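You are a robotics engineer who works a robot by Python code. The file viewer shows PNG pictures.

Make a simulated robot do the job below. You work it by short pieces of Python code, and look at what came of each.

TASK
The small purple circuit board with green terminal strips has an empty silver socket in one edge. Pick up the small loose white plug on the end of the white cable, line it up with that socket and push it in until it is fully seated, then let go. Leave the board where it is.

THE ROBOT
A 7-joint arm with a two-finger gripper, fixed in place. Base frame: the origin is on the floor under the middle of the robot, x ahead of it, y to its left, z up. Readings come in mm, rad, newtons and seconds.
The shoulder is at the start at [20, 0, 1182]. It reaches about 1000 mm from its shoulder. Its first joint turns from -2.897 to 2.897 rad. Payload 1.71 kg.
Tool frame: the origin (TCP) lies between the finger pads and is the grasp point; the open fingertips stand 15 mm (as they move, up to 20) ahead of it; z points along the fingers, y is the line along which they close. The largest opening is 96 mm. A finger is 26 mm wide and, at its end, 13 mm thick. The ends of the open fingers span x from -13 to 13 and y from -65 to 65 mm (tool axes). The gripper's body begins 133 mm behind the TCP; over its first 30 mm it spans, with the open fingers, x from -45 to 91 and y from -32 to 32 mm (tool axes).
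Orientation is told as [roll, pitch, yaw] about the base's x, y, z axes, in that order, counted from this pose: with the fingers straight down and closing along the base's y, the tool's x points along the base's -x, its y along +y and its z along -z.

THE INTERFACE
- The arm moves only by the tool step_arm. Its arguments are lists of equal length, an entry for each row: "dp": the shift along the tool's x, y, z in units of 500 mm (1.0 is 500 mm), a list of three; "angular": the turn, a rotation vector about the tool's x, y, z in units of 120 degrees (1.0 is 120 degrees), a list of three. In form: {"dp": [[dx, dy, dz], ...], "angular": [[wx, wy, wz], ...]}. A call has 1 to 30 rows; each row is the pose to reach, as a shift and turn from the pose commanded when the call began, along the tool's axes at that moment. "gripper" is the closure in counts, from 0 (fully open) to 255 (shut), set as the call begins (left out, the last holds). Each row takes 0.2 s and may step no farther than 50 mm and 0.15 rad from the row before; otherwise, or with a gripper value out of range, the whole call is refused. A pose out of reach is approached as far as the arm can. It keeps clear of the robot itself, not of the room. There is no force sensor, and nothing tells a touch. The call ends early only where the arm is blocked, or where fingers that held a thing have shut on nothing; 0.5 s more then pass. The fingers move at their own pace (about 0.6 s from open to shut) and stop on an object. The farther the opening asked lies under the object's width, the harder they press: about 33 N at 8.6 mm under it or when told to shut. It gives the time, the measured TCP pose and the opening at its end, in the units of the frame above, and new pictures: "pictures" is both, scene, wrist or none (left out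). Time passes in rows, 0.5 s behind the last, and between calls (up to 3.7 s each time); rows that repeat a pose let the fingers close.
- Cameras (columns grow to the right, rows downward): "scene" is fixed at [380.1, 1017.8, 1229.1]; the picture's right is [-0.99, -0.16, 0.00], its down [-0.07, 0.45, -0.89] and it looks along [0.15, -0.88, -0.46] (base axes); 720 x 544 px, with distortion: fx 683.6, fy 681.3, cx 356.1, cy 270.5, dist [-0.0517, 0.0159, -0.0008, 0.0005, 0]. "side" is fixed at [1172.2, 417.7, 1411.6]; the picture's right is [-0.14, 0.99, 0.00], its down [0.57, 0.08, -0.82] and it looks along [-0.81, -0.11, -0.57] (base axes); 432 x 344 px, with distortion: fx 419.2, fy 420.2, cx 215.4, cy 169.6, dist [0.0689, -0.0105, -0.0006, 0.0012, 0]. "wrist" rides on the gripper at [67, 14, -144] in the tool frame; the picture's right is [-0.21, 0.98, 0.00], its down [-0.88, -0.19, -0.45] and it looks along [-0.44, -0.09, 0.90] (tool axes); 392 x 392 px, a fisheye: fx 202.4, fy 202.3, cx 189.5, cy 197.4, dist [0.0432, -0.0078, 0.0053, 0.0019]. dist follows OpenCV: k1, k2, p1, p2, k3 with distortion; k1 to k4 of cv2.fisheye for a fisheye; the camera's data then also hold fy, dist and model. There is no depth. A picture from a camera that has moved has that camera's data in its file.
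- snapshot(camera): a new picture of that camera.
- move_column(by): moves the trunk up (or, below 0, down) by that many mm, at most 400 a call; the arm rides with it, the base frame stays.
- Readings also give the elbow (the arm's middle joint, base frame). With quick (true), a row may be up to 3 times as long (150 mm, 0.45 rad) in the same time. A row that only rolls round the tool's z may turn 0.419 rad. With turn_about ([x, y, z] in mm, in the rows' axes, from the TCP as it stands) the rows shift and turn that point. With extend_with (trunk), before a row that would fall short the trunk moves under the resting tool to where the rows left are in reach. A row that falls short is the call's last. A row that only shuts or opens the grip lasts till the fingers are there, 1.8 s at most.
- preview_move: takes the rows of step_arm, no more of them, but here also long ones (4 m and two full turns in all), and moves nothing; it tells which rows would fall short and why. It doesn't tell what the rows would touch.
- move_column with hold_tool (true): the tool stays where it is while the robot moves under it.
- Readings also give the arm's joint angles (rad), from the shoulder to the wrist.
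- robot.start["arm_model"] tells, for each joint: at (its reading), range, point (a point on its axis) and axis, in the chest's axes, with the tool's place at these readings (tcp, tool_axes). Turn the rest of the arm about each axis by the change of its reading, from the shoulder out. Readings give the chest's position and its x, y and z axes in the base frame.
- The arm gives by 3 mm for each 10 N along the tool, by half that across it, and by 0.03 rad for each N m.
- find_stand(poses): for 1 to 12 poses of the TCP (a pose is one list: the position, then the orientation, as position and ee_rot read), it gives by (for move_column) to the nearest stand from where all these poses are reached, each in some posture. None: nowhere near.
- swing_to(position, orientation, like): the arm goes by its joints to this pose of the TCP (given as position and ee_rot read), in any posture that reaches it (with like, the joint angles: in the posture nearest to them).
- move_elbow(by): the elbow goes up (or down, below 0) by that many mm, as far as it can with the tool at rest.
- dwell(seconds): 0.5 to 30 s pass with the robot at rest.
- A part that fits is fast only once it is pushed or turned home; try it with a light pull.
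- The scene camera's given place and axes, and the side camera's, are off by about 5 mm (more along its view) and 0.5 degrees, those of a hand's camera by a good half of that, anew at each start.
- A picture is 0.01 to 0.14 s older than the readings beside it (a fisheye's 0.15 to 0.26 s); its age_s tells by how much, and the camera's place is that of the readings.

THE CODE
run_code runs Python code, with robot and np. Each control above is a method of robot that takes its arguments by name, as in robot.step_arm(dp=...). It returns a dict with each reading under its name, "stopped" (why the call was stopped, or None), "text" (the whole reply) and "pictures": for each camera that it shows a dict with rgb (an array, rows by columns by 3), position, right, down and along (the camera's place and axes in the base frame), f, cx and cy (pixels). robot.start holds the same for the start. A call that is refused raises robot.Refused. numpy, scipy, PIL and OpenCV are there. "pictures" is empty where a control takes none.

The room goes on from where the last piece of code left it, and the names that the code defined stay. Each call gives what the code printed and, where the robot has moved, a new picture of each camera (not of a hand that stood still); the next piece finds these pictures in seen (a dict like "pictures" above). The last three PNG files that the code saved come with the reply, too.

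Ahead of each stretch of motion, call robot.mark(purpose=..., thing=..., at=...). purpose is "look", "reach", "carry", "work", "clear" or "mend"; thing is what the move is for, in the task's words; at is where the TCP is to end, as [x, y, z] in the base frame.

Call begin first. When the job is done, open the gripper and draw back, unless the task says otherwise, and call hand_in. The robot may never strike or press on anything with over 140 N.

Request:
begin()

```text
The code runs in /workdir/runs/start0.
time: 0.0
position: [580.1, 34.3, 1043.2]
ee_rot: [-0.001, 0.003, 0.003]
finger_gap: 95.9
joint angles: [-0.063, 0.588, 0.002, 1.674, -0.002, 0.864, 0.066]
elbow: [275.6, 15.4, 1496.7]
trunk travel left (down, up): [-262.0, 124.0]
chest position: [19.4, 0.6, 1181.8]
chest axes: [[0.9999, 0.0005, -0.0167], [-0.0005, 1.0, 0.0], [0.0167, 0.0, 0.9999]]
at 0 s; pictures: scene, wrist, side
```

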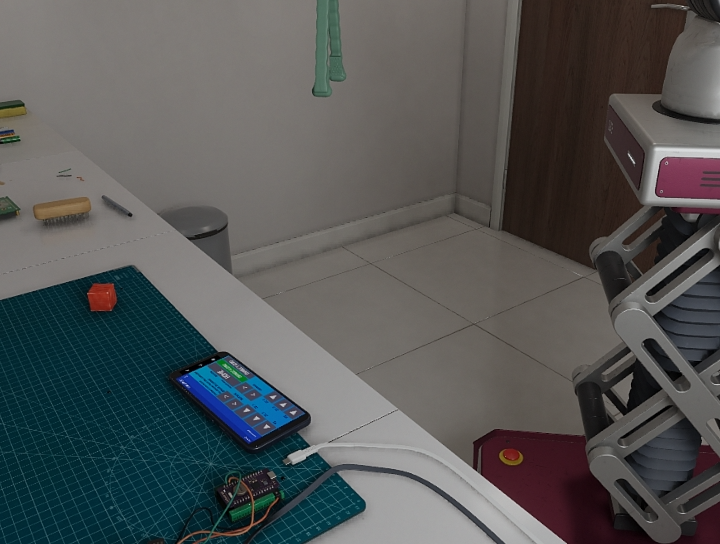

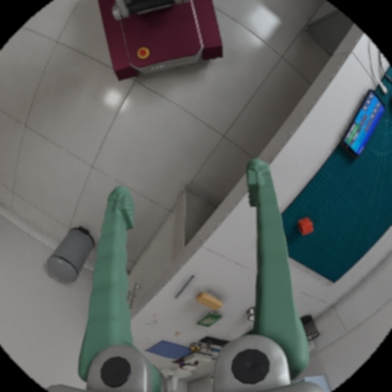

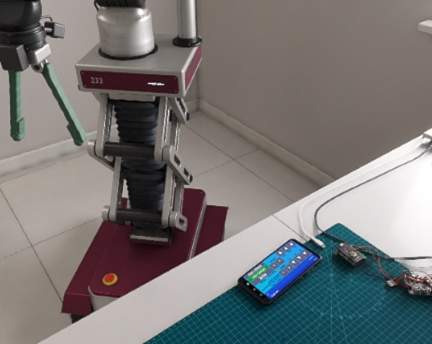

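```python
import cv2, numpy as np
from PIL import Image
print(robot.start.keys())
print(robot.start['text'])
print(robot.start['arm_model'])
P=robot.start['pictures']
for k,v in P.items():
    print(k,{a:b for a,b in v.items() if a!='rgb'})
def crop(p,x0,y0,x1,y1,s,name,interp=cv2.INTER_CUBIC):
    im=p['rgb'] if isinstance(p,dict) else p
    c=cv2.resize(np.ascontiguousarray(im[y0:y1,x0:x1]),None,fx=s,fy=s,interpolation=interp)
    Image.fromarray(c).save(name)
crop(P['scene'],200,420,360,540,7,'a.png')
crop(P['side'],285,210,405,300,9,'b.png')
```

```text
dict_keys(['stopped', 'text', 'time', 'position', 'ee_rot', 'finger_gap', 'joint angles', 'elbow', 'trunk travel left (down, up)', 'chest position', 'chest axes', 'pictures', 'arm_model'])
time: 0.0
position: [580.1, 34.3, 1043.2]
ee_rot: [-0.001, 0.003, 0.003]
finger_gap: 95.9
joint angles: [-0.063, 0.588, 0.002, 1.674, -0.002, 0.864, 0.066]
elbow: [275.6, 15.4, 1496.7]
trunk travel left (down, up): [-262.0, 124.0]
chest position: [19.4, 0.6, 1181.8]
chest axes: [[0.9999, 0.0005, -0.0167], [-0.0005, 1.0, 0.0], [0.0167, 0.0, 0.9999]]
{'at': [-0.06336, 0.58835, 0.00209, 1.6736, -0.00227, 0.86411, 0.06615], 'range': [[-2.86234, 2.86234], [-1.46608, 2.05949], [-2.56563, 2.56563], [0.03491, 2.56563], [-2.86234, 2.86234], [-2.00713, 2.00713], [-3.00197, 3.00197]], 'point': [[3.1, 0.0, -168.9], [0.3, 0.0, 0.4], [65.5, 4.2, 102.0], [249.9, 16.2, 318.2], [358.1, 23.3, 280.8], [536.9, 34.9, 137.5], [539.2, 35.0, 67.5]], 'axis': [[0.0167, 0.0, -0.9999], [-0.0632, 0.998, -0.001], [0.5399, 0.0351, 0.841], [-0.0651, 0.9979, 0.0001], [0.7794, 0.0509, -0.6245], [-0.0665, 0.9978, -0.0017], [0.0323, 0.0005, -0.9995]], 'slides': [False, False, False, False, False, False, False], 'tcp': [545.2, 35.1, -119.4], 'tool_axes': [[-0.9995, -0.0004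, -0.0323], [-0.0005, 1.0, 0.0005], [0.0323, 0.0005, -0.9995]]}
scene {'position': array([ 380.1, 1017.8, 1229.1]), 'right': array([-0.9864, -0.1644,  0.    ]), 'down': array([-0.0749,  0.449 , -0.8904]), 'along': array([ 0.1464, -0.8783, -0.4552]), 'f': 683.6, 'cx': 356.1, 'cy': 270.5, 'fy': 681.3, 'dist': array([-0.0517,  0.0159, -0.0008,  0.0005,  0.    ]), 'model': 'radial', 'age_s': 0.07}
wrist {'position': array([ 514.4,   50.3, 1187.6]), 'right': array([2.055e-01, 9.786e-01, 6.000e-04]), 'down': array([ 0.8774, -0.1845,  0.4428]), 'along': array([ 0.4334, -0.0905, -0.8966]), 'f': 202.4, 'cx': 189.5, 'cy': 197.4, 'fy': 202.3, 'dist': array([ 0.0432, -0.0078,  0.0053,  0.0019]), 'model': 'fisheye', 'age_s': 0.213}
side {'position': array([1172.2,  417.7, 1411.6]), 'right': array([-0.1397,  0.9902,  0.    ]), 'down': array([ 0.5674,  0.0801, -0.8195]), 'along': array([-0.8115, -0.1145, -0.573 ]), 'f': 419.2, 'cx': 215.4, 'cy': 169.6, 'fy': 420.2, 'dist': array([ 0.0689, -0.0105, -0.0006,  0.0012,  0.    ]), 'model': 'radial', 'age_s': 0.098}
at 0 s; pictures: a.png, b.png
```

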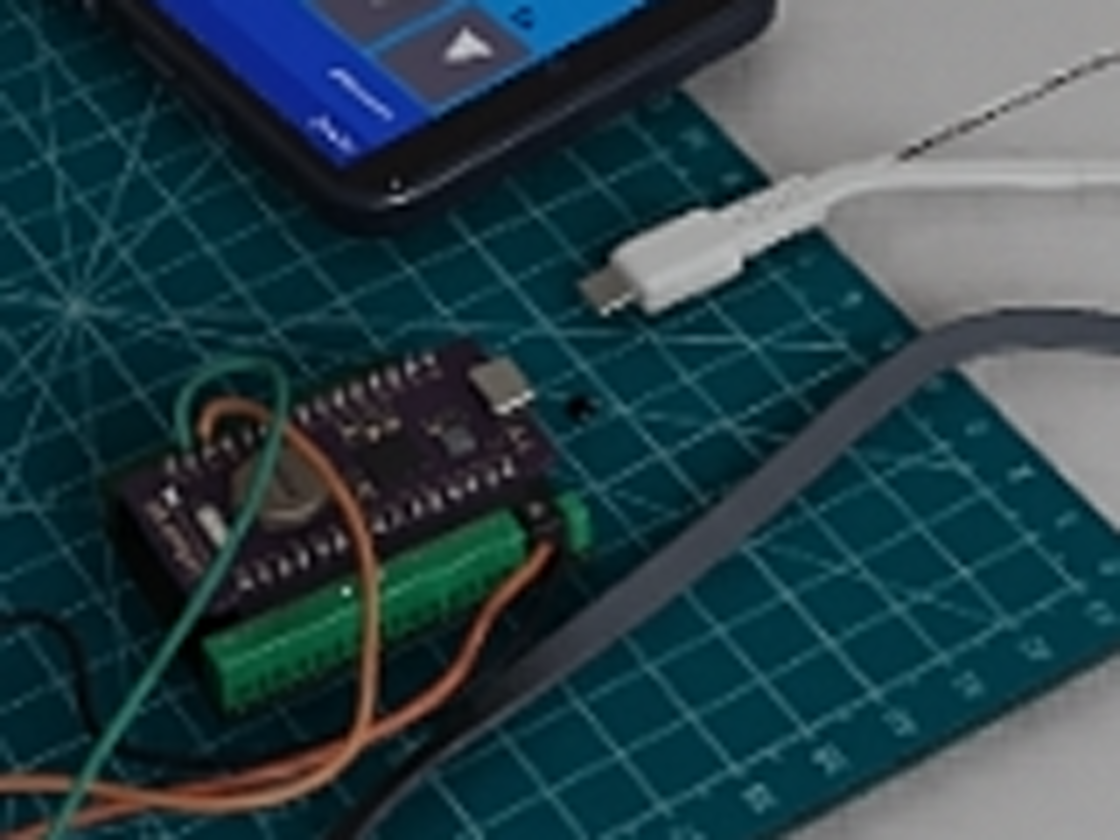

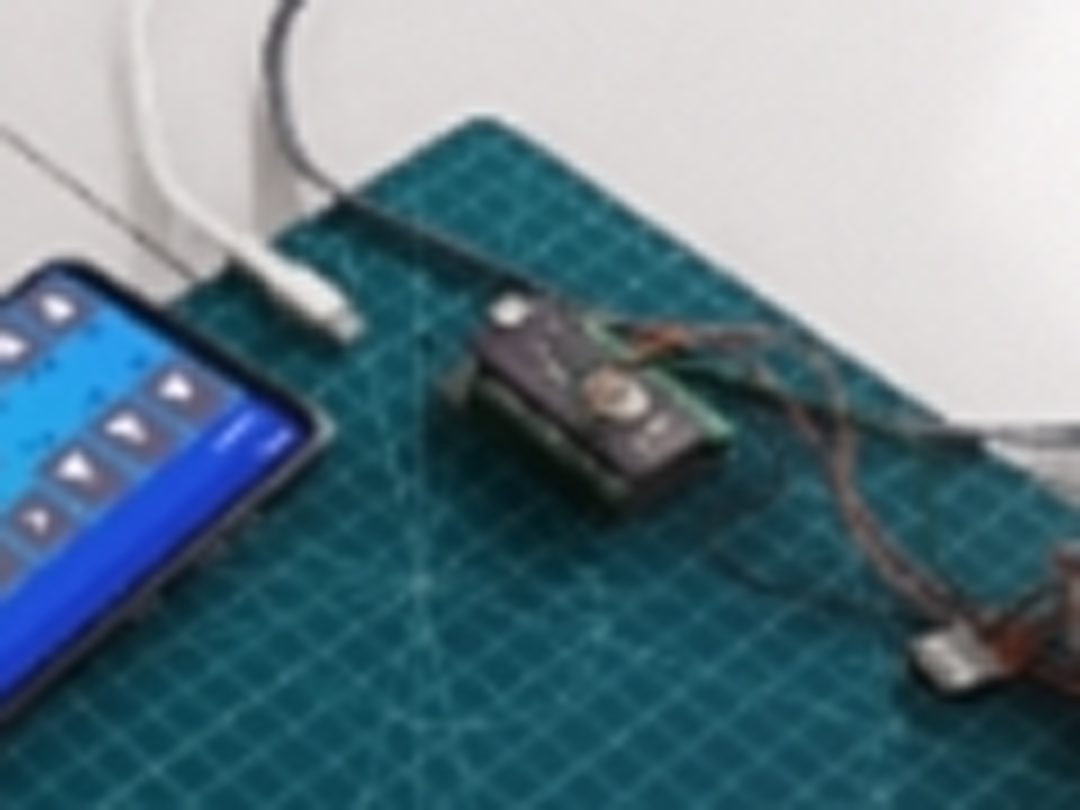

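```python
from scipy.spatial.transform import Rotation as Rot
from scipy.optimize import least_squares
np.set_printoptions(precision=3,suppress=True,linewidth=160)
def Kof(c): return np.array([[c['f'],0,c['cx']],[0,c['fy'],c['cy']],[0,0,1.]])
def Rof(c):
    R=np.array([c['right'],c['down'],c['along']],float)
    u,s,vt=np.linalg.svd(R); return u@vt
def rayc(c,uv):
    p=np.array(uv,float).reshape(-1,1,2)
    if c['model']=='fisheye': n=cv2.fisheye.undistortPoints(p,Kof(c),np.array(c['dist'],float))
    else: n=cv2.undistortPoints(p,Kof(c),np.array(c['dist'],float))
    n=n.reshape(-1,2); d=np.c_[n,np.ones(len(n))]; return d/np.linalg.norm(d,axis=1)[:,None]
def ray(c,uv):
    d=rayc(c,uv)@Rof(c)
    return d[0] if np.ndim(uv)==1 else d
def projc(c,Xc):
    Xc=np.atleast_2d(Xc)
    if c['model']=='fisheye':
        r=np.hypot(Xc[:,0],Xc[:,1]); th=np.arctan2(r,Xc[:,2]); k=c['dist']
        td=th*(1+k[0]*th**2+k[1]*th**4+k[2]*th**6+k[3]*th**8)
        x=Xc[:,0]/np.maximum(r,1e-9)*td; y=Xc[:,1]/np.maximum(r,1e-9)*td
    else:
        a=Xc[:,0]/Xc[:,2]; b=Xc[:,1]/Xc[:,2]; r2=a*a+b*b; k1,k2,p1,p2,k3=c['dist']
        q=1+k1*r2+k2*r2*r2+k3*r2**3
        x=a*q+2*p1*a*b+p2*(r2+2*a*a); y=b*q+p1*(r2+2*b*b)+2*p2*a*b
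    return np.c_[c['f']*x+c['cx'],c['fy']*y+c['cy']]
def proj(c,X):
    o=projc(c,(np.atleast_2d(X)-c['position'])@Rof(c).T)
    return o[0] if np.ndim(X)==1 else o
def tri(obs):
    A=np.zeros((3,3));b=np.zeros(3)
    for c,uv in obs:
        d=ray(c,uv);M=np.eye(3)-np.outer(d,d);A+=M;b+=M@c['position']
    X=np.linalg.solve(A,b)
    return X,[proj(c,X)-np.array(uv) for c,uv in obs]
def onz(c,uv,z):
    d=ray(c,uv); 
    if d.ndim==1: return c['position']+d*(z-c['position'][2])/d[2]
    return c['position']+d*((z-c['position'][2])/d[:,2])[:,None]
S0=P['scene'];D0=P['side'];W0=P['wrist']
def un(x0,y0,s,u,v): return (x0+(u+.5)/s-.5,y0+(v+.5)/s-.5)
pairs={'sock':((500,380),(508,308)),'plugtip':((603,290),(347,325)),'plugbody':((680,250),(305,290)),'coin':((282,483),(615,393))}
for k,(a,b) in pairs.items():
    print(k,tri([(S0,un(200,420,7,*a)),(D0,un(285,210,9,*b))]))
print('matcorner',tri([(S0,(365,505)),(D0,un(285,210,9,485,118))]))
crop(S0,0,200,560,544,2.5,'a.png')
crop(D0,120,110,432,344,4,'b.png')
crop(W0,260,20,392,300,4,'c.png')
```

```text
sock (array([527.422, 584.358, 797.233]), [array([ 1.083, -1.077]), array([0.433, 0.533])])
plugtip (array([523.382, 551.444, 782.921]), [array([ 1.004, -1.027]), array([0.403, 0.532])])
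plugbody (array([514.714, 542.691, 783.787]), [array([ 1.252, -1.309]), array([0.498, 0.677])])
coin (array([549.355, 604.98 , 796.125]), [array([ 1.225, -1.152]), array([0.504, 0.571])])
matcorner (array([442.924, 590.179, 779.606]), [array([ 0.74 , -0.824]), array([0.266, 0.358])])
at 0 s; pictures: a.png, b.png, c.png
```

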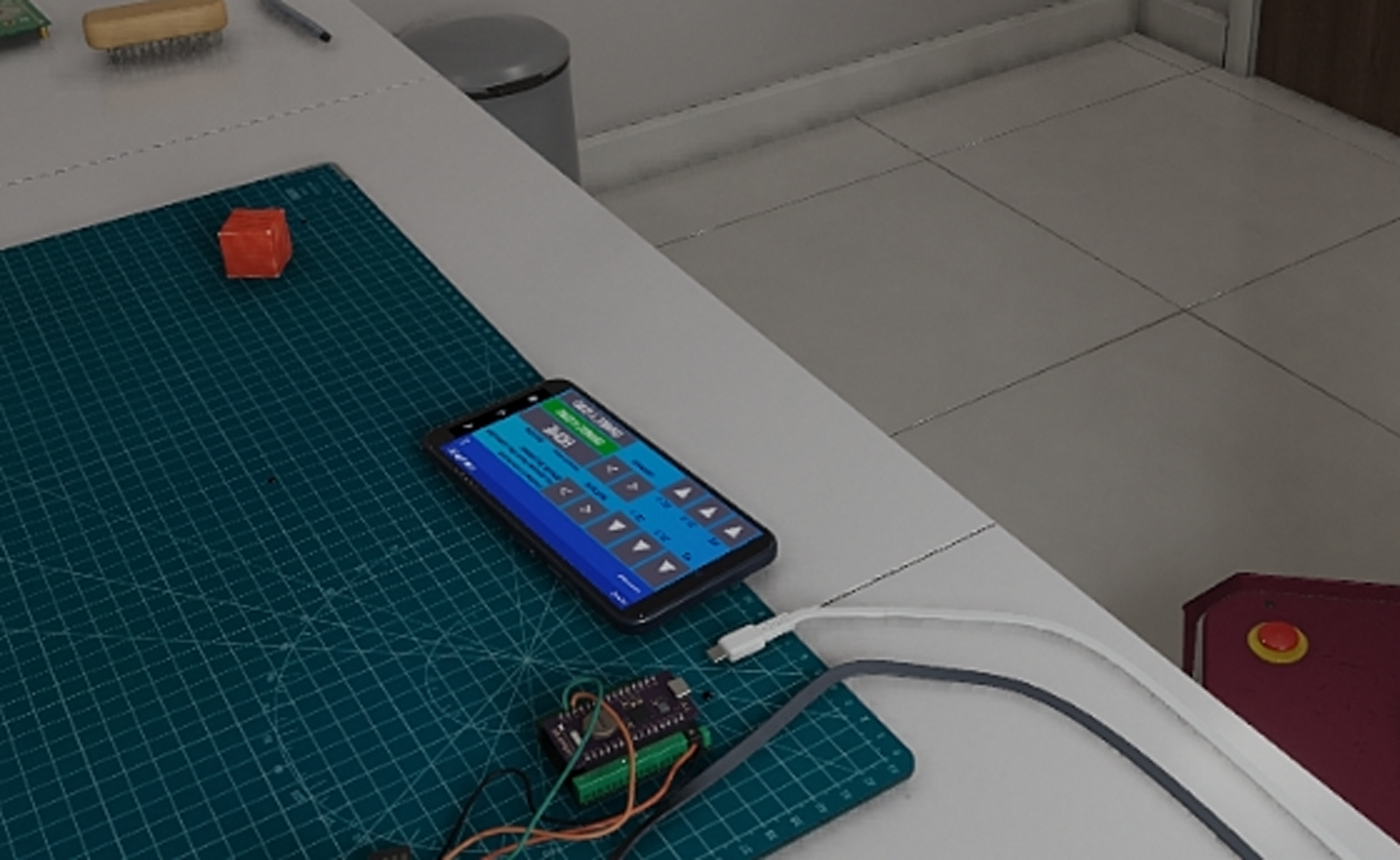

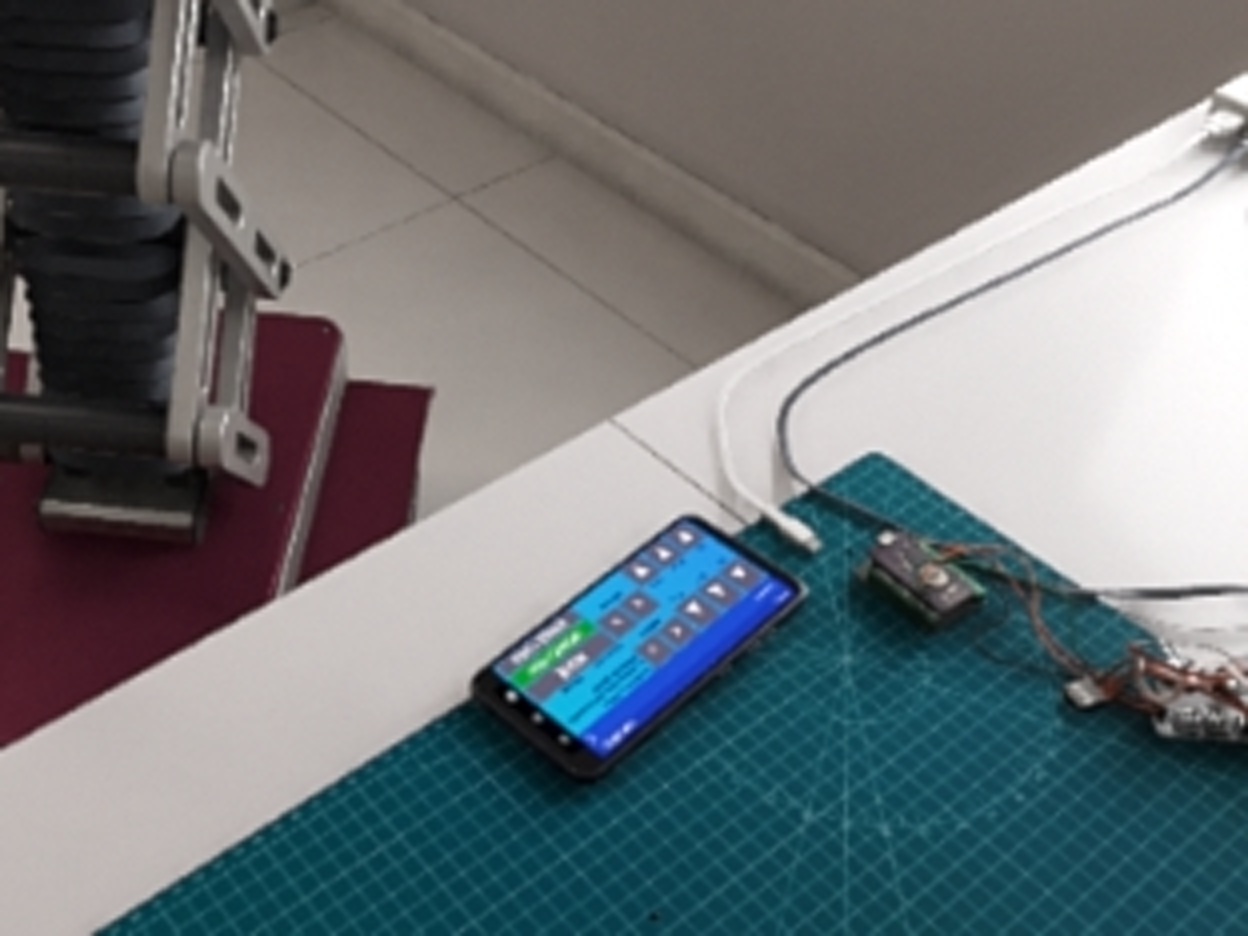

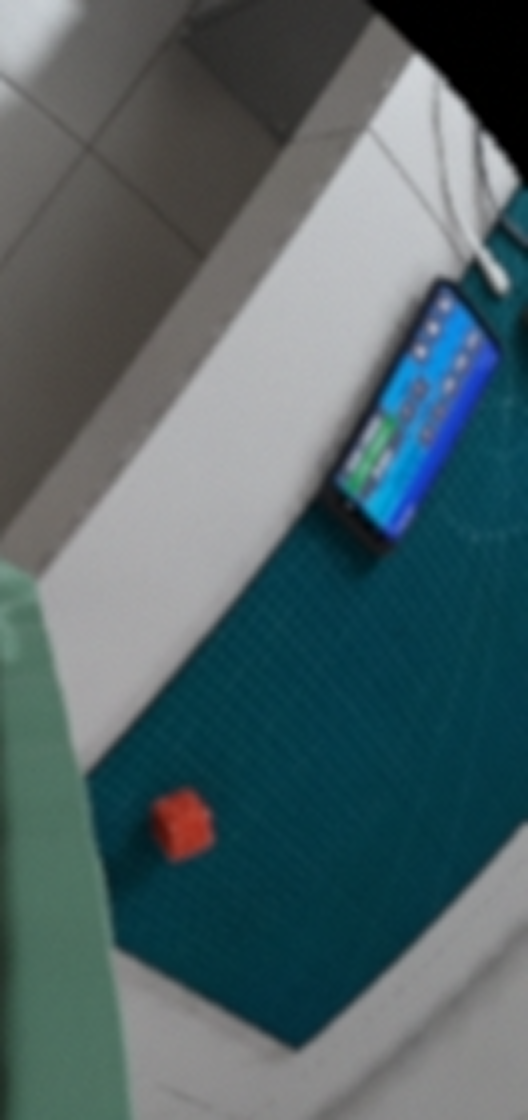

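```python
def snap(cam,n=6):
    L=[robot.snapshot(camera=cam) for i in range(n)]
    c=dict(L[-1]['pictures'][cam]); A=np.array([l['pictures'][cam]['rgb'] for l in L],float)
    c['f32']=A.mean(0).astype(np.float32); c['rgb']=A.mean(0).round().astype(np.uint8); c['sd']=A.std(0).mean(); c['reading']={k:v for k,v in L[-1].items() if k!='pictures'}
    return c
S0=snap('scene');D0=snap('side');W0=snap('wrist')
print(S0['sd'],D0['sd'],W0['sd'],S0['reading'])
def ortho(c,cen,z,half,ppm,ang=0,gain=1.0):
    n=int(2*half*ppm); g=(np.arange(n)-n/2+.5)/ppm
    a,b=np.meshgrid(g,-g); ca,sa=np.cos(ang),np.sin(ang)
    X=np.c_[(cen[0]+ca*a-sa*b).ravel(),(cen[1]+sa*a+ca*b).ravel(),np.full(n*n,z)]
    uv=proj(c,X).reshape(n,n,2).astype(np.float32)
    im=c.get('f32',c['rgb'].astype(np.float32))
    return np.clip(cv2.remap(im,uv[...,0],uv[...,1],cv2.INTER_CUBIC)*gain,0,255).astype(np.uint8)
Image.fromarray(ortho(S0,(530,560),779.5,120,4.5,gain=1.5)).save('a.png')
Image.fromarray(ortho(D0,(530,560),779.5,120,4.5,gain=1.1)).save('b.png')
crop(np.clip(S0['f32']*1.5,0,255).astype(np.uint8),250,435,330,500,15,'c.png',cv2.INTER_LANCZOS4)
```

```text
0.6564420682354902 0.6852018479171322 5.152996445894029 {'stopped': None, 'text': 'taken', 'taken': ''}
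at 0 s; pictures: a.png, b.png, c.png
```

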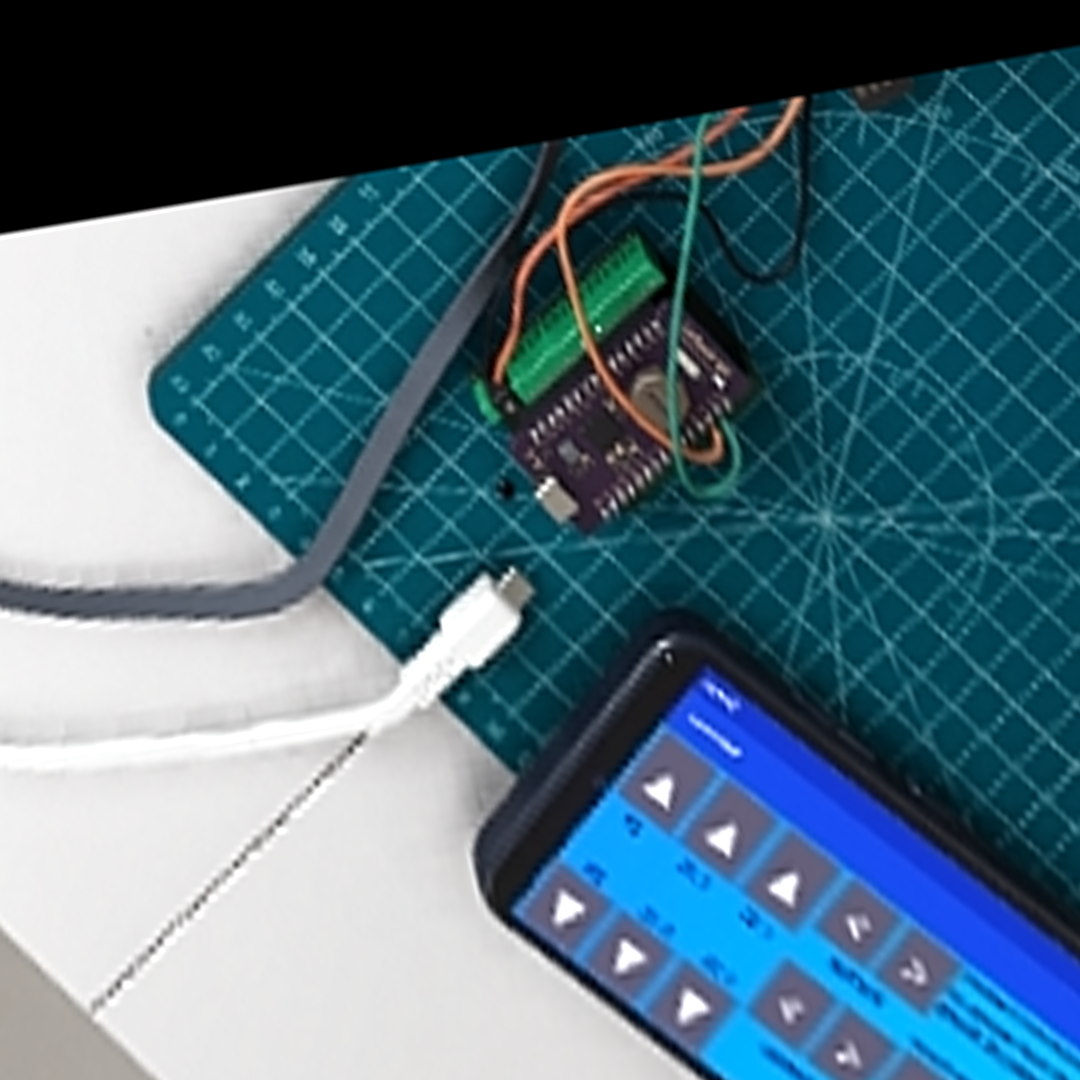

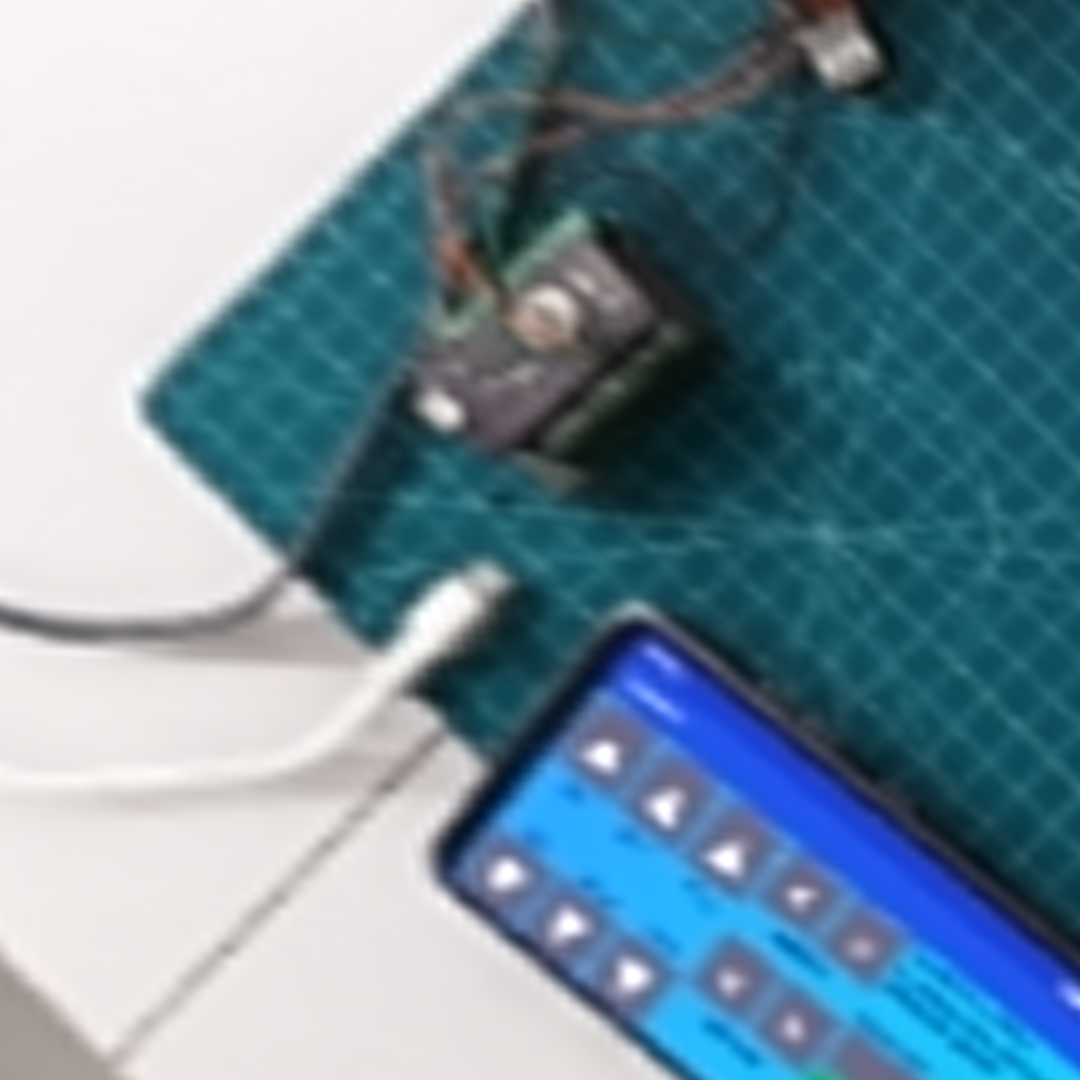

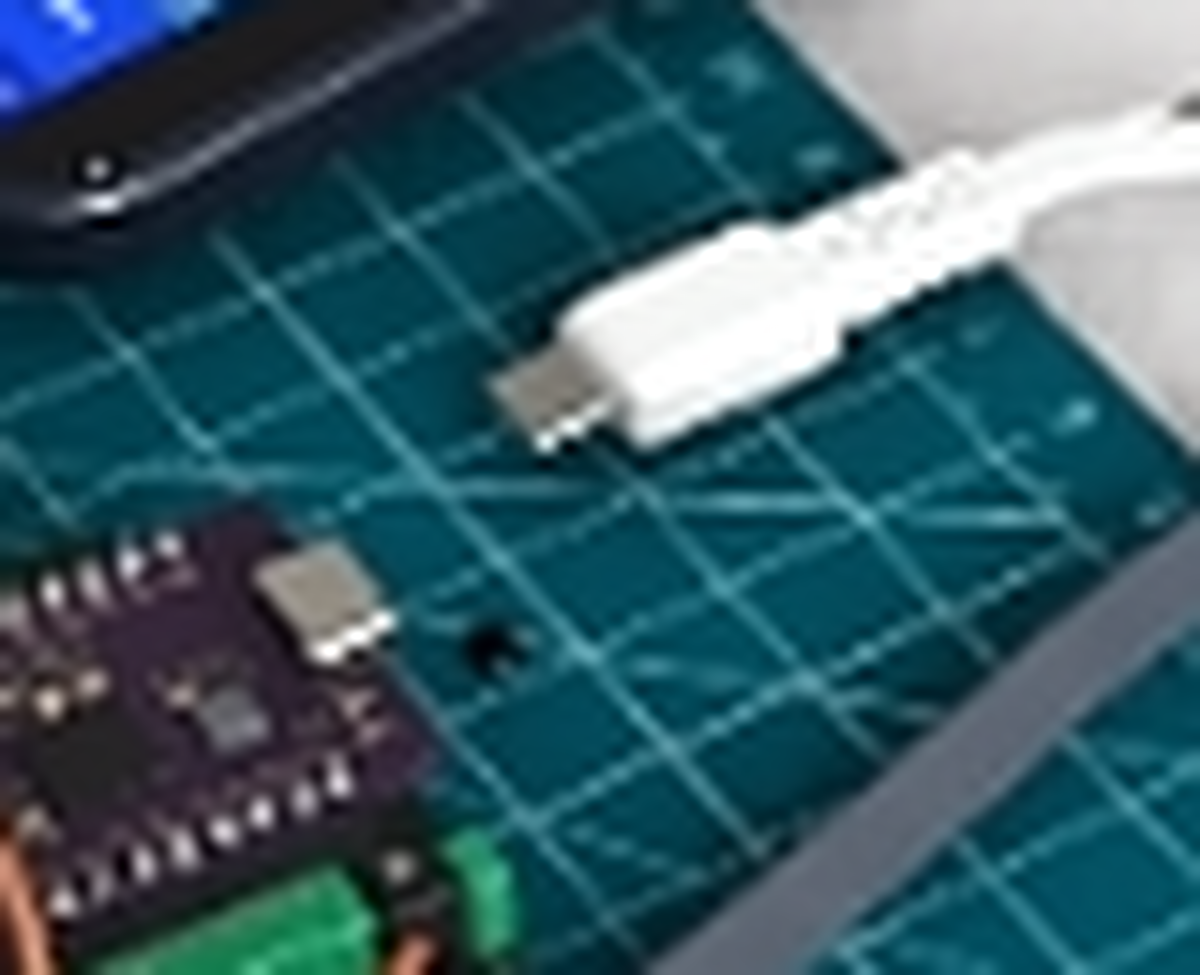

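```python
crop(np.clip(S0['f32']*1.5,0,255).astype(np.uint8),280,0,380,110,10,'a.png',cv2.INTER_LANCZOS4)
crop(D0,0,0,120,160,7,'b.png',cv2.INTER_LANCZOS4)
crop(W0,40,130,340,392,4,'c.png',cv2.INTER_LANCZOS4)
L=[robot.snapshot(camera='wrist')['pictures']['wrist'] for i in range(4)]
print([l['rgb'].mean((0,1)) for l in L],[l['position'] for l in L],[l['age_s'] for l in L])
R0=np.diag([-1.,1,-1])
def Rtool(e): return Rot.from_euler('xyz',e).as_matrix()@R0
p=np.array(robot.start['position']);R=Rtool(robot.start['ee_rot'])
for y in(-48,48,-61,61):
    print(y,proj(S0,p+R@np.array([0,y,15.])),proj(D0,p+R@np.array([0,y,15.])),proj(W0,p+R@np.array([0,y,15.])))
print(R.T@(W0['position']-p), Rof(W0)@R)
```

```text
[array([106.648, 110.525, 109.347]), array([106.223, 110.08 , 108.897]), array([102.315, 106.038, 104.896]), array([ 99.998, 103.631, 102.515])] [array([ 514.4,   50.3, 1187.6]), array([ 514.4,   50.3, 1187.6]), array([ 514.4,   50.3, 1187.6]), array([ 514.4,   50.3, 1187.6])] [0.213, 0.213, 0.213, 0.213]
-48 [337.705  72.615] [ 20.245 137.569] [134.491 196.268]
48 [324.84   85.959] [ 72.926 141.683] [241.93  175.086]
-61 [339.286  70.977] [ 13.155 137.012] [121.542 198.964]
61 [322.917  87.954] [ 80.11  142.241] [256.404 172.393]
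[  66.085   16.053 -144.219] [[-0.208  0.978 -0.002]
 [-0.876 -0.188 -0.445]
 [-0.436 -0.091  0.895]]
at 0 s; pictures: a.png, b.png, c.png
```

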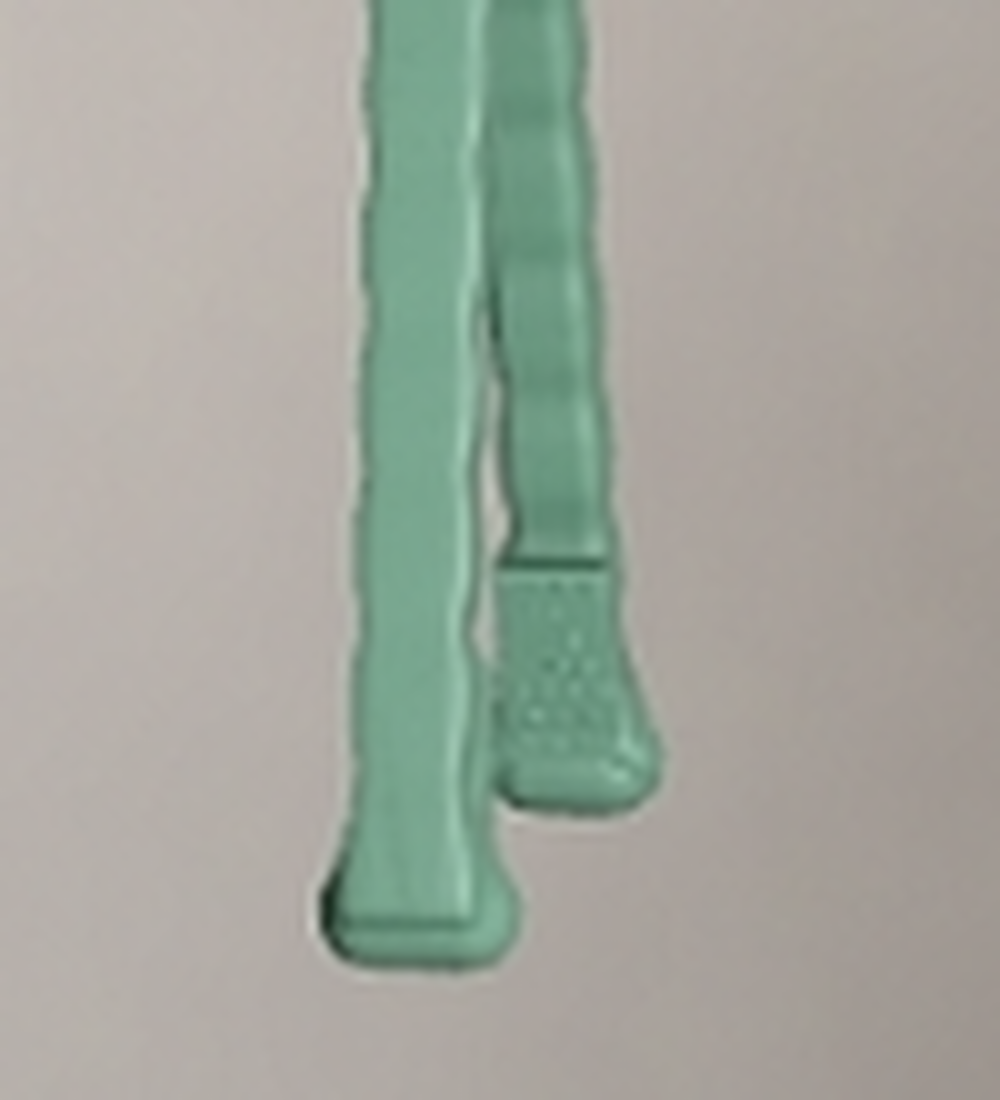

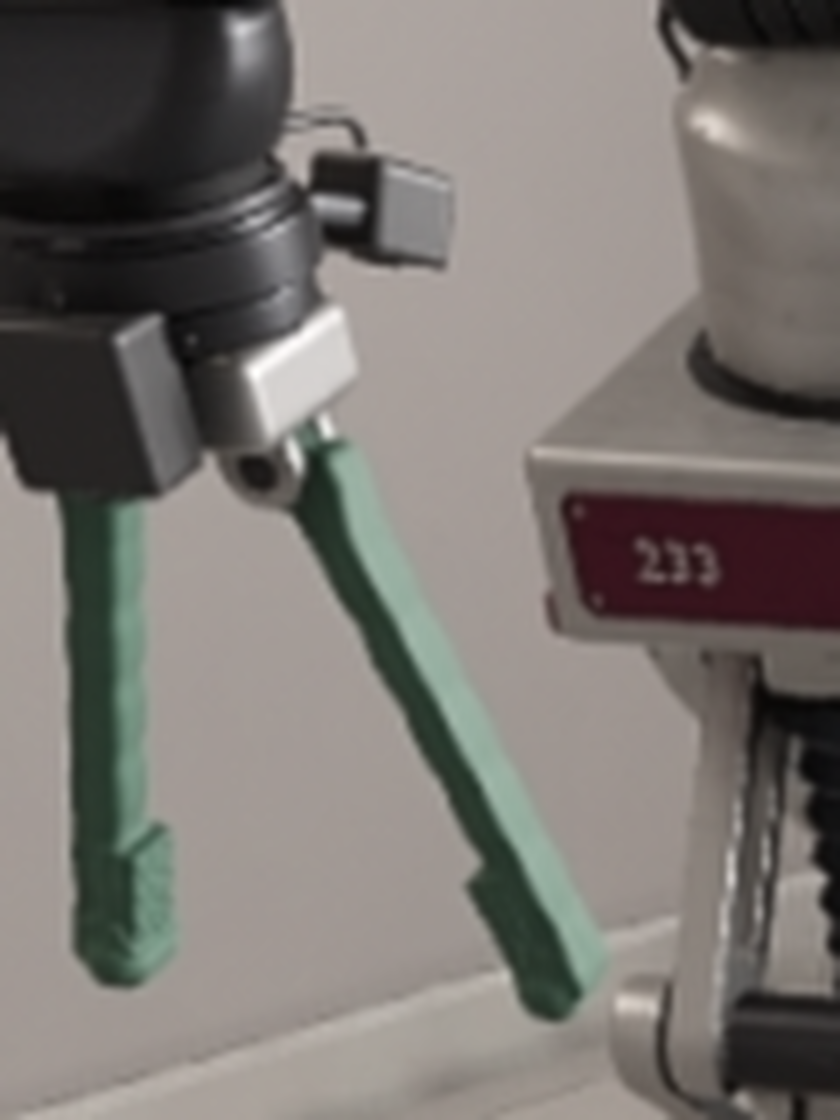

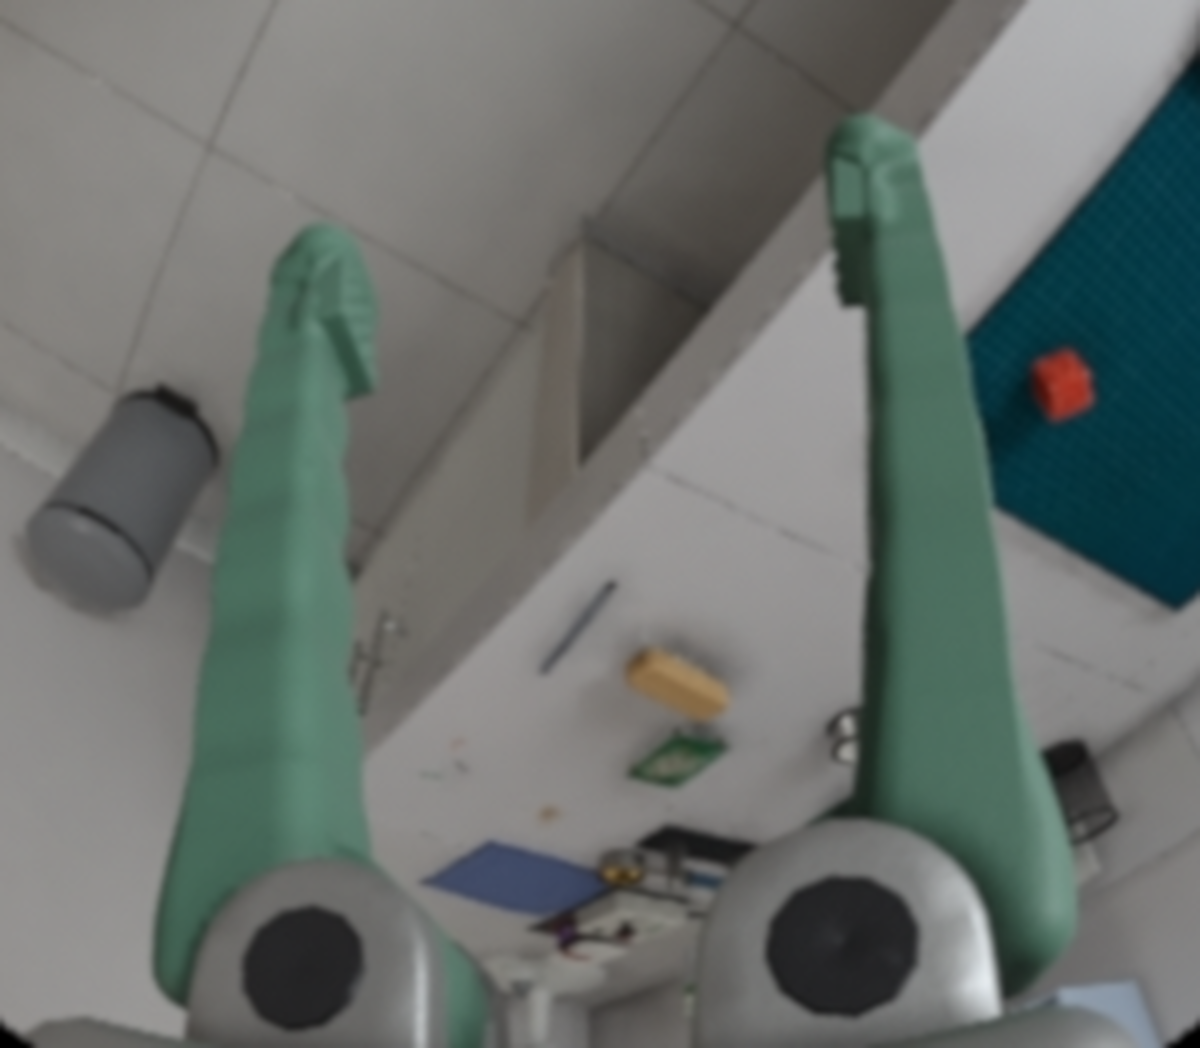

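```python
from scipy import ndimage as ndi
def lum(c):
    f=c.get('f32',c['rgb'].astype(np.float32)); return f@np.array([.3,.59,.11],np.float32)
def matmask(c,er=2):
    f=cv2.GaussianBlur(c.get('f32',c['rgb'].astype(np.float32)),(0,0),0.8)
    r,g,b=f[...,0],f[...,1],f[...,2]
    m=(r<0.62*g)&(b>0.97*g)&(b<1.42*g)&(g>22)&(g<125)
    return ndi.binary_erosion(m,iterations=er)
def hp(c,s=3,er=2):
    m=matmask(c,er).astype(np.float32); L=lum(c)
    bg=cv2.GaussianBlur(L*m,(0,0),s)/np.maximum(cv2.GaussianBlur(m,(0,0),s),1e-3)
    return (L-bg)/np.maximum(bg,10)*m,m>0
for c in(S0,D0):
    h,m=hp(c); v,u=np.nonzero(m); X=onz(c,np.c_[u,v],779.5); k=np.hypot(X[:,0]-590,X[:,1]-560)<110
    X=X[k,:2]-[593.6,564.7]; w=h[v,u][k]
    for a0 in(45,135):
        best=[]
        for a in np.arange(a0-5,a0+5,.1):
            t=X@[np.cos(np.radians(a)),np.sin(np.radians(a))]
            for s in np.arange(9,11,.02):
                z=(w*np.exp(2j*np.pi*t/s)).mean(); best.append((abs(z),a,s,np.angle(z)/2/np.pi*s))
        print(np.array(max(best)))
Image.fromarray(ortho(S0,(680,420),779.5,270,2.2,ang=np.radians(45),gain=1.8)).save('a.png')
Image.fromarray(ortho(D0,(680,480),779.5,270,2.2,ang=np.radians(45),gain=1.3)).save('b.png')
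```

```text
[ 0.052 45.4    9.92   0.079]
[  0.064 135.2     9.8    -0.113]
[ 0.046 44.9   10.08  -2.32 ]
[  0.041 134.8    10.12   -2.515]
at 0 s; pictures: a.png, b.png
```

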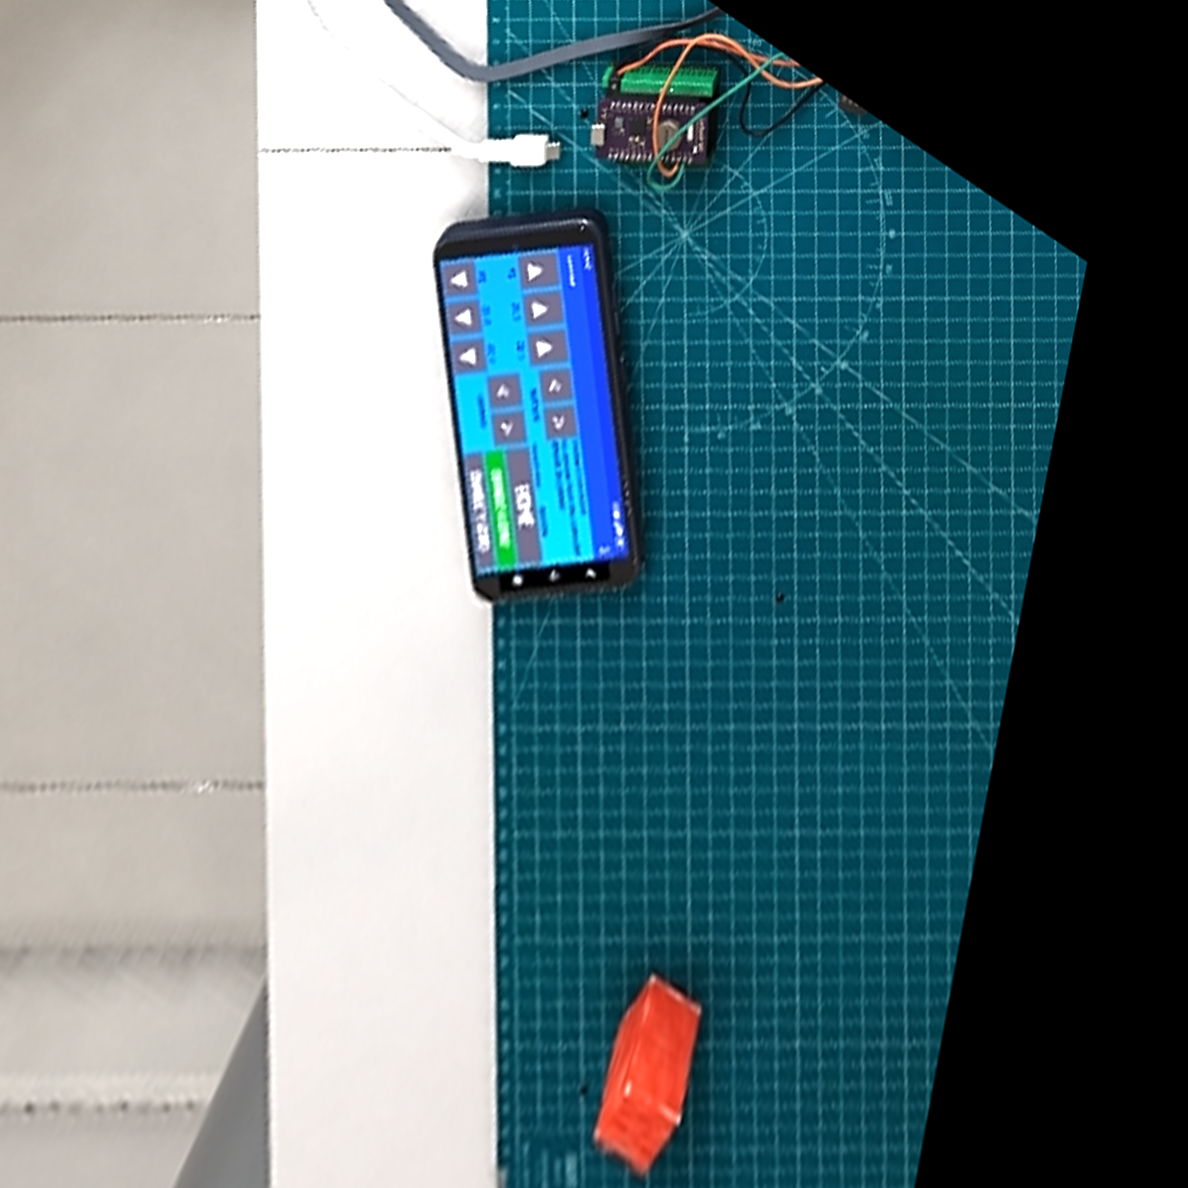

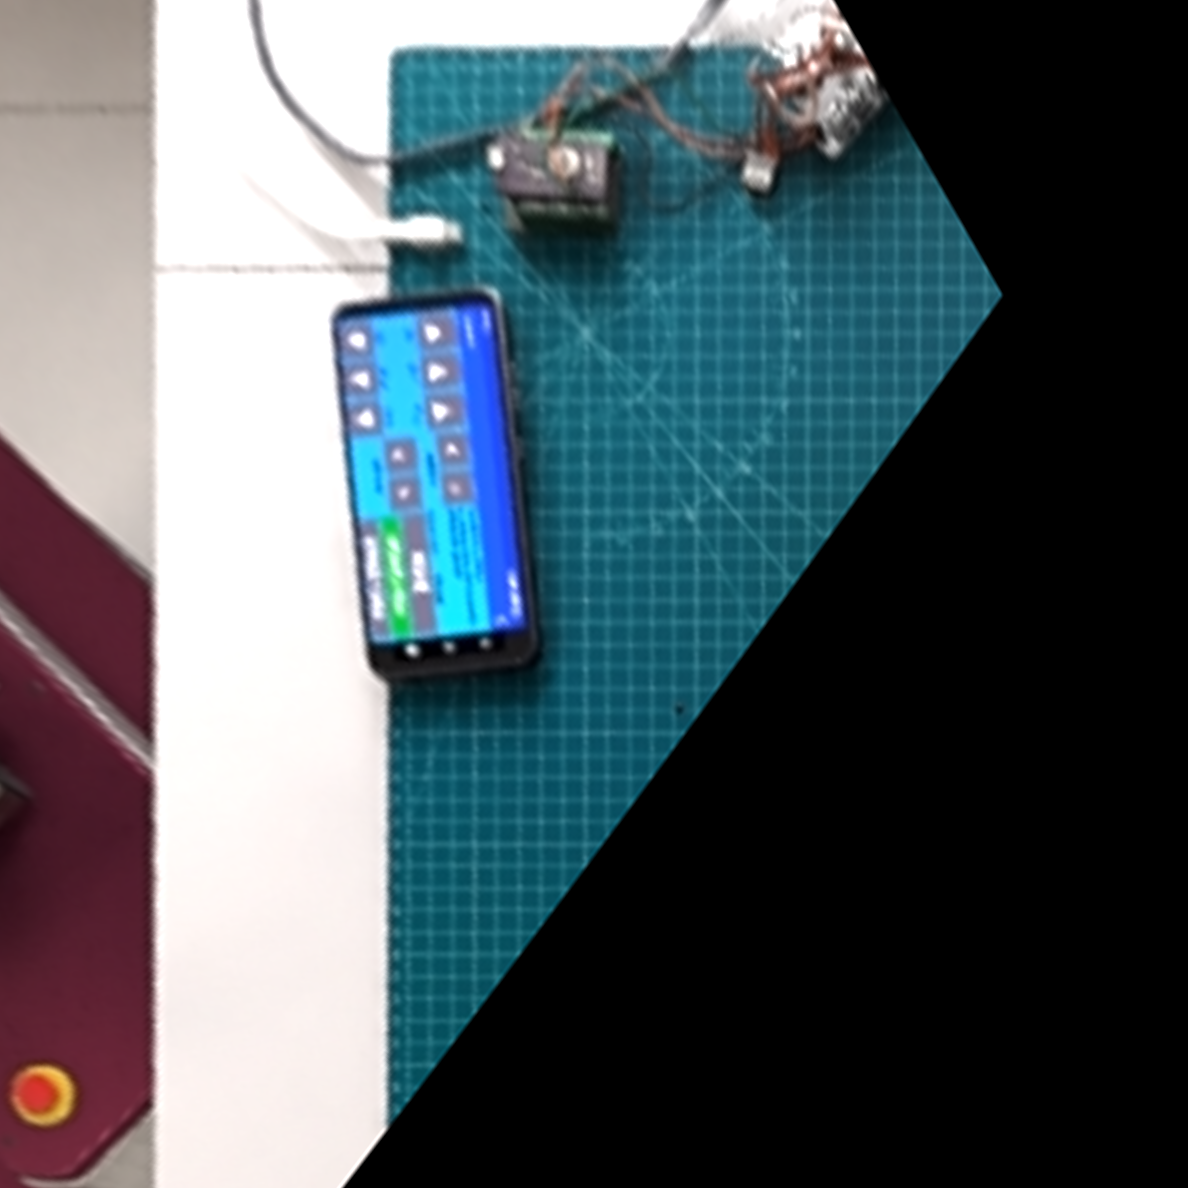

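```python
MO=np.array([593.6,563.0,779.5]); MR=Rot.from_euler('z',45,degrees=True).as_matrix()   # mat -> base (first guess)
def setpose(c,p,R):
    d=dict(c); d['position']=np.array(p,float); d['right'],d['down'],d['along']=R[0],R[1],R[2]; return d
def toM(c): return setpose(c,MR.T@(c['position']-MO),Rof(c)@MR)
def pert(c,x,piv=np.zeros(3)):
    Q=Rot.from_rotvec(x[3:6]/1000).as_matrix()
    return setpose(c,Q@(c['position']-piv)+piv+x[:3],Rof(c)@Q.T)
def gridfit(c,radii,cen=(0,0),s=3,er=2,sig=.8,extra=None,verbose=True,prior=.02):
    h,m=hp(c,s,er)
    if extra is not None: m=m&extra
    v,u=np.nonzero(m); uv=np.c_[u,v].astype(float); dc=rayc(c,uv); du=rayc(c,uv+[1,0]); dv=rayc(c,uv+[0,1]); w=np.clip(h[v,u],-.4,.6)
    piv=np.array([cen[0],cen[1],0.])
    def hit(cc,d):
        d=d@Rof(cc); return cc['position'][:2]-d[:,:2]*(cc['position'][2]/d[:,2])[:,None]
    for i,rad in enumerate(radii):
        X=hit(c,dc); gs=np.hypot(hit(c,du)-X,hit(c,dv)-X)  # mm per px, each axis
        k=(np.hypot(*(X-cen).T)<rad)&(X[:,0]>-78)&(X[:,1]<118)&(X[:,1]>-455)&(X[:,0]<340)&((dc@Rof(c))[:,2]<0)
        d=dc[k];ww=w[k];g=gs[k]
        nh=1 if i<len(radii)-1 else 4
        def model(x):
            Y=hit(pert(c,x,piv),d)
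            return sum((np.exp(-.5*(2*np.pi*n/10*g*sig)**2)*np.cos(2*np.pi*n*Y/10)).sum(1) for n in range(1,nh+1))
        m0=model(np.zeros(6)); a=ww.std()/m0.std()*.8
        r=least_squares(lambda x:np.r_[a*model(x)-ww,prior*x*.1],np.zeros(6),loss='soft_l1',f_scale=ww.std()*.7,diff_step=None,x_scale=1.0)
        cc=np.corrcoef(model(r.x),ww)[0,1]
        c=pert(c,r.x,piv)
        if verbose: print(rad,k.sum(),r.x,round(cc,3))
    c['cc']=cc
    return c
Sm=gridfit(pert(toM(S0),np.array([-1.2,-1.2,0,0,0,0.])),[50,90,150,250,400,600,600],sig=.55)
Dm=gridfit(pert(toM(D0),np.array([1.2,1.2,0,0,0,0.])),[50,90,150,250,400,600,600],sig=.75)
for c0,c in((S0,Sm),(D0,Dm)):
    Rb=Rof(c0).T@Rof(c); print(c['position'],'mat in base',c0['position']-Rb@c['position'],Rot.from_matrix(Rb).as_euler('xyz',degrees=True))
for k,(a,b) in pairs.items():
    print(k,tri([(Sm,un(200,420,7,*a)),(Dm,un(285,210,9,*b))]))
Image.fromarray(ortho(Sm,(-40,40),0,70,8,gain=1.5)).save('a.png')
Image.fromarray(ortho(Dm,(-40,40),0,70,8,gain=1.1)).save('b.png')
```

```text
50 4831 [ 0.682  2.235  2.072 -8.759 -1.315  0.718] 0.381
90 12830 [ 0.634  1.821  1.581 -2.92   1.042 -4.383] 0.391
150 26379 [-0.055 -0.169 -0.188 -1.124 -2.382  2.28 ] 0.404
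250 41135 [ 0.129  0.38   0.345  0.582 -0.219 -0.174] 0.433
400 50985 [ 0.011  0.057  0.043  0.023 -0.068 -0.057] 0.461
600 53164 [ 0.004  0.002 -0.003 -0.048  0.037 -0.042] 0.464
600 53162 [-0.01   0.02   0.011  0.064 -0.168  0.024] 0.799
50 1438 [ -2.077   3.471  -4.233 -13.214   6.288   4.824] 0.604
90 3934 [-0.385  0.56  -0.606  8.588 -3.626 -1.418] 0.681
150 9232 [-0.057  0.121 -0.093  2.548  0.287 -0.537] 0.702
250 13027 [ 0.052 -0.102  0.105 -0.072  0.083  0.124] 0.726
400 14079 [ 0.029 -0.066  0.074 -0.118 -0.034  0.098] 0.736
600 14079 [ 0. -0.  0. -0.  0.  0.] 0.736
600 14079 [ 0.006 -0.015  0.034 -0.093  0.204  0.08 ] 0.823
[170.222 480.879 448.2  ] mat in base [595.662 560.666 775.597] [ 0.698  0.175 45.095]
[ 308.81  -504.177  627.632] mat in base [598.144 560.135 784.184] [ 0.136 -0.182 44.818]
sock (array([-31.614,  62.993,  17.821]), [array([ 0.167, -0.169]), array([0.068, 0.084])])
plugtip (array([-57.639,  42.621,   3.811]), [array([ 0.064, -0.067]), array([0.026, 0.035])])
plugbody (array([-69.967,  42.625,   4.641]), [array([ 0.293, -0.313]), array([0.119, 0.162])])
coin (array([-1.492, 61.898, 16.806]), [array([ 0.367, -0.352]), array([0.154, 0.175])])
at 0 s; pictures: a.png, b.png
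```

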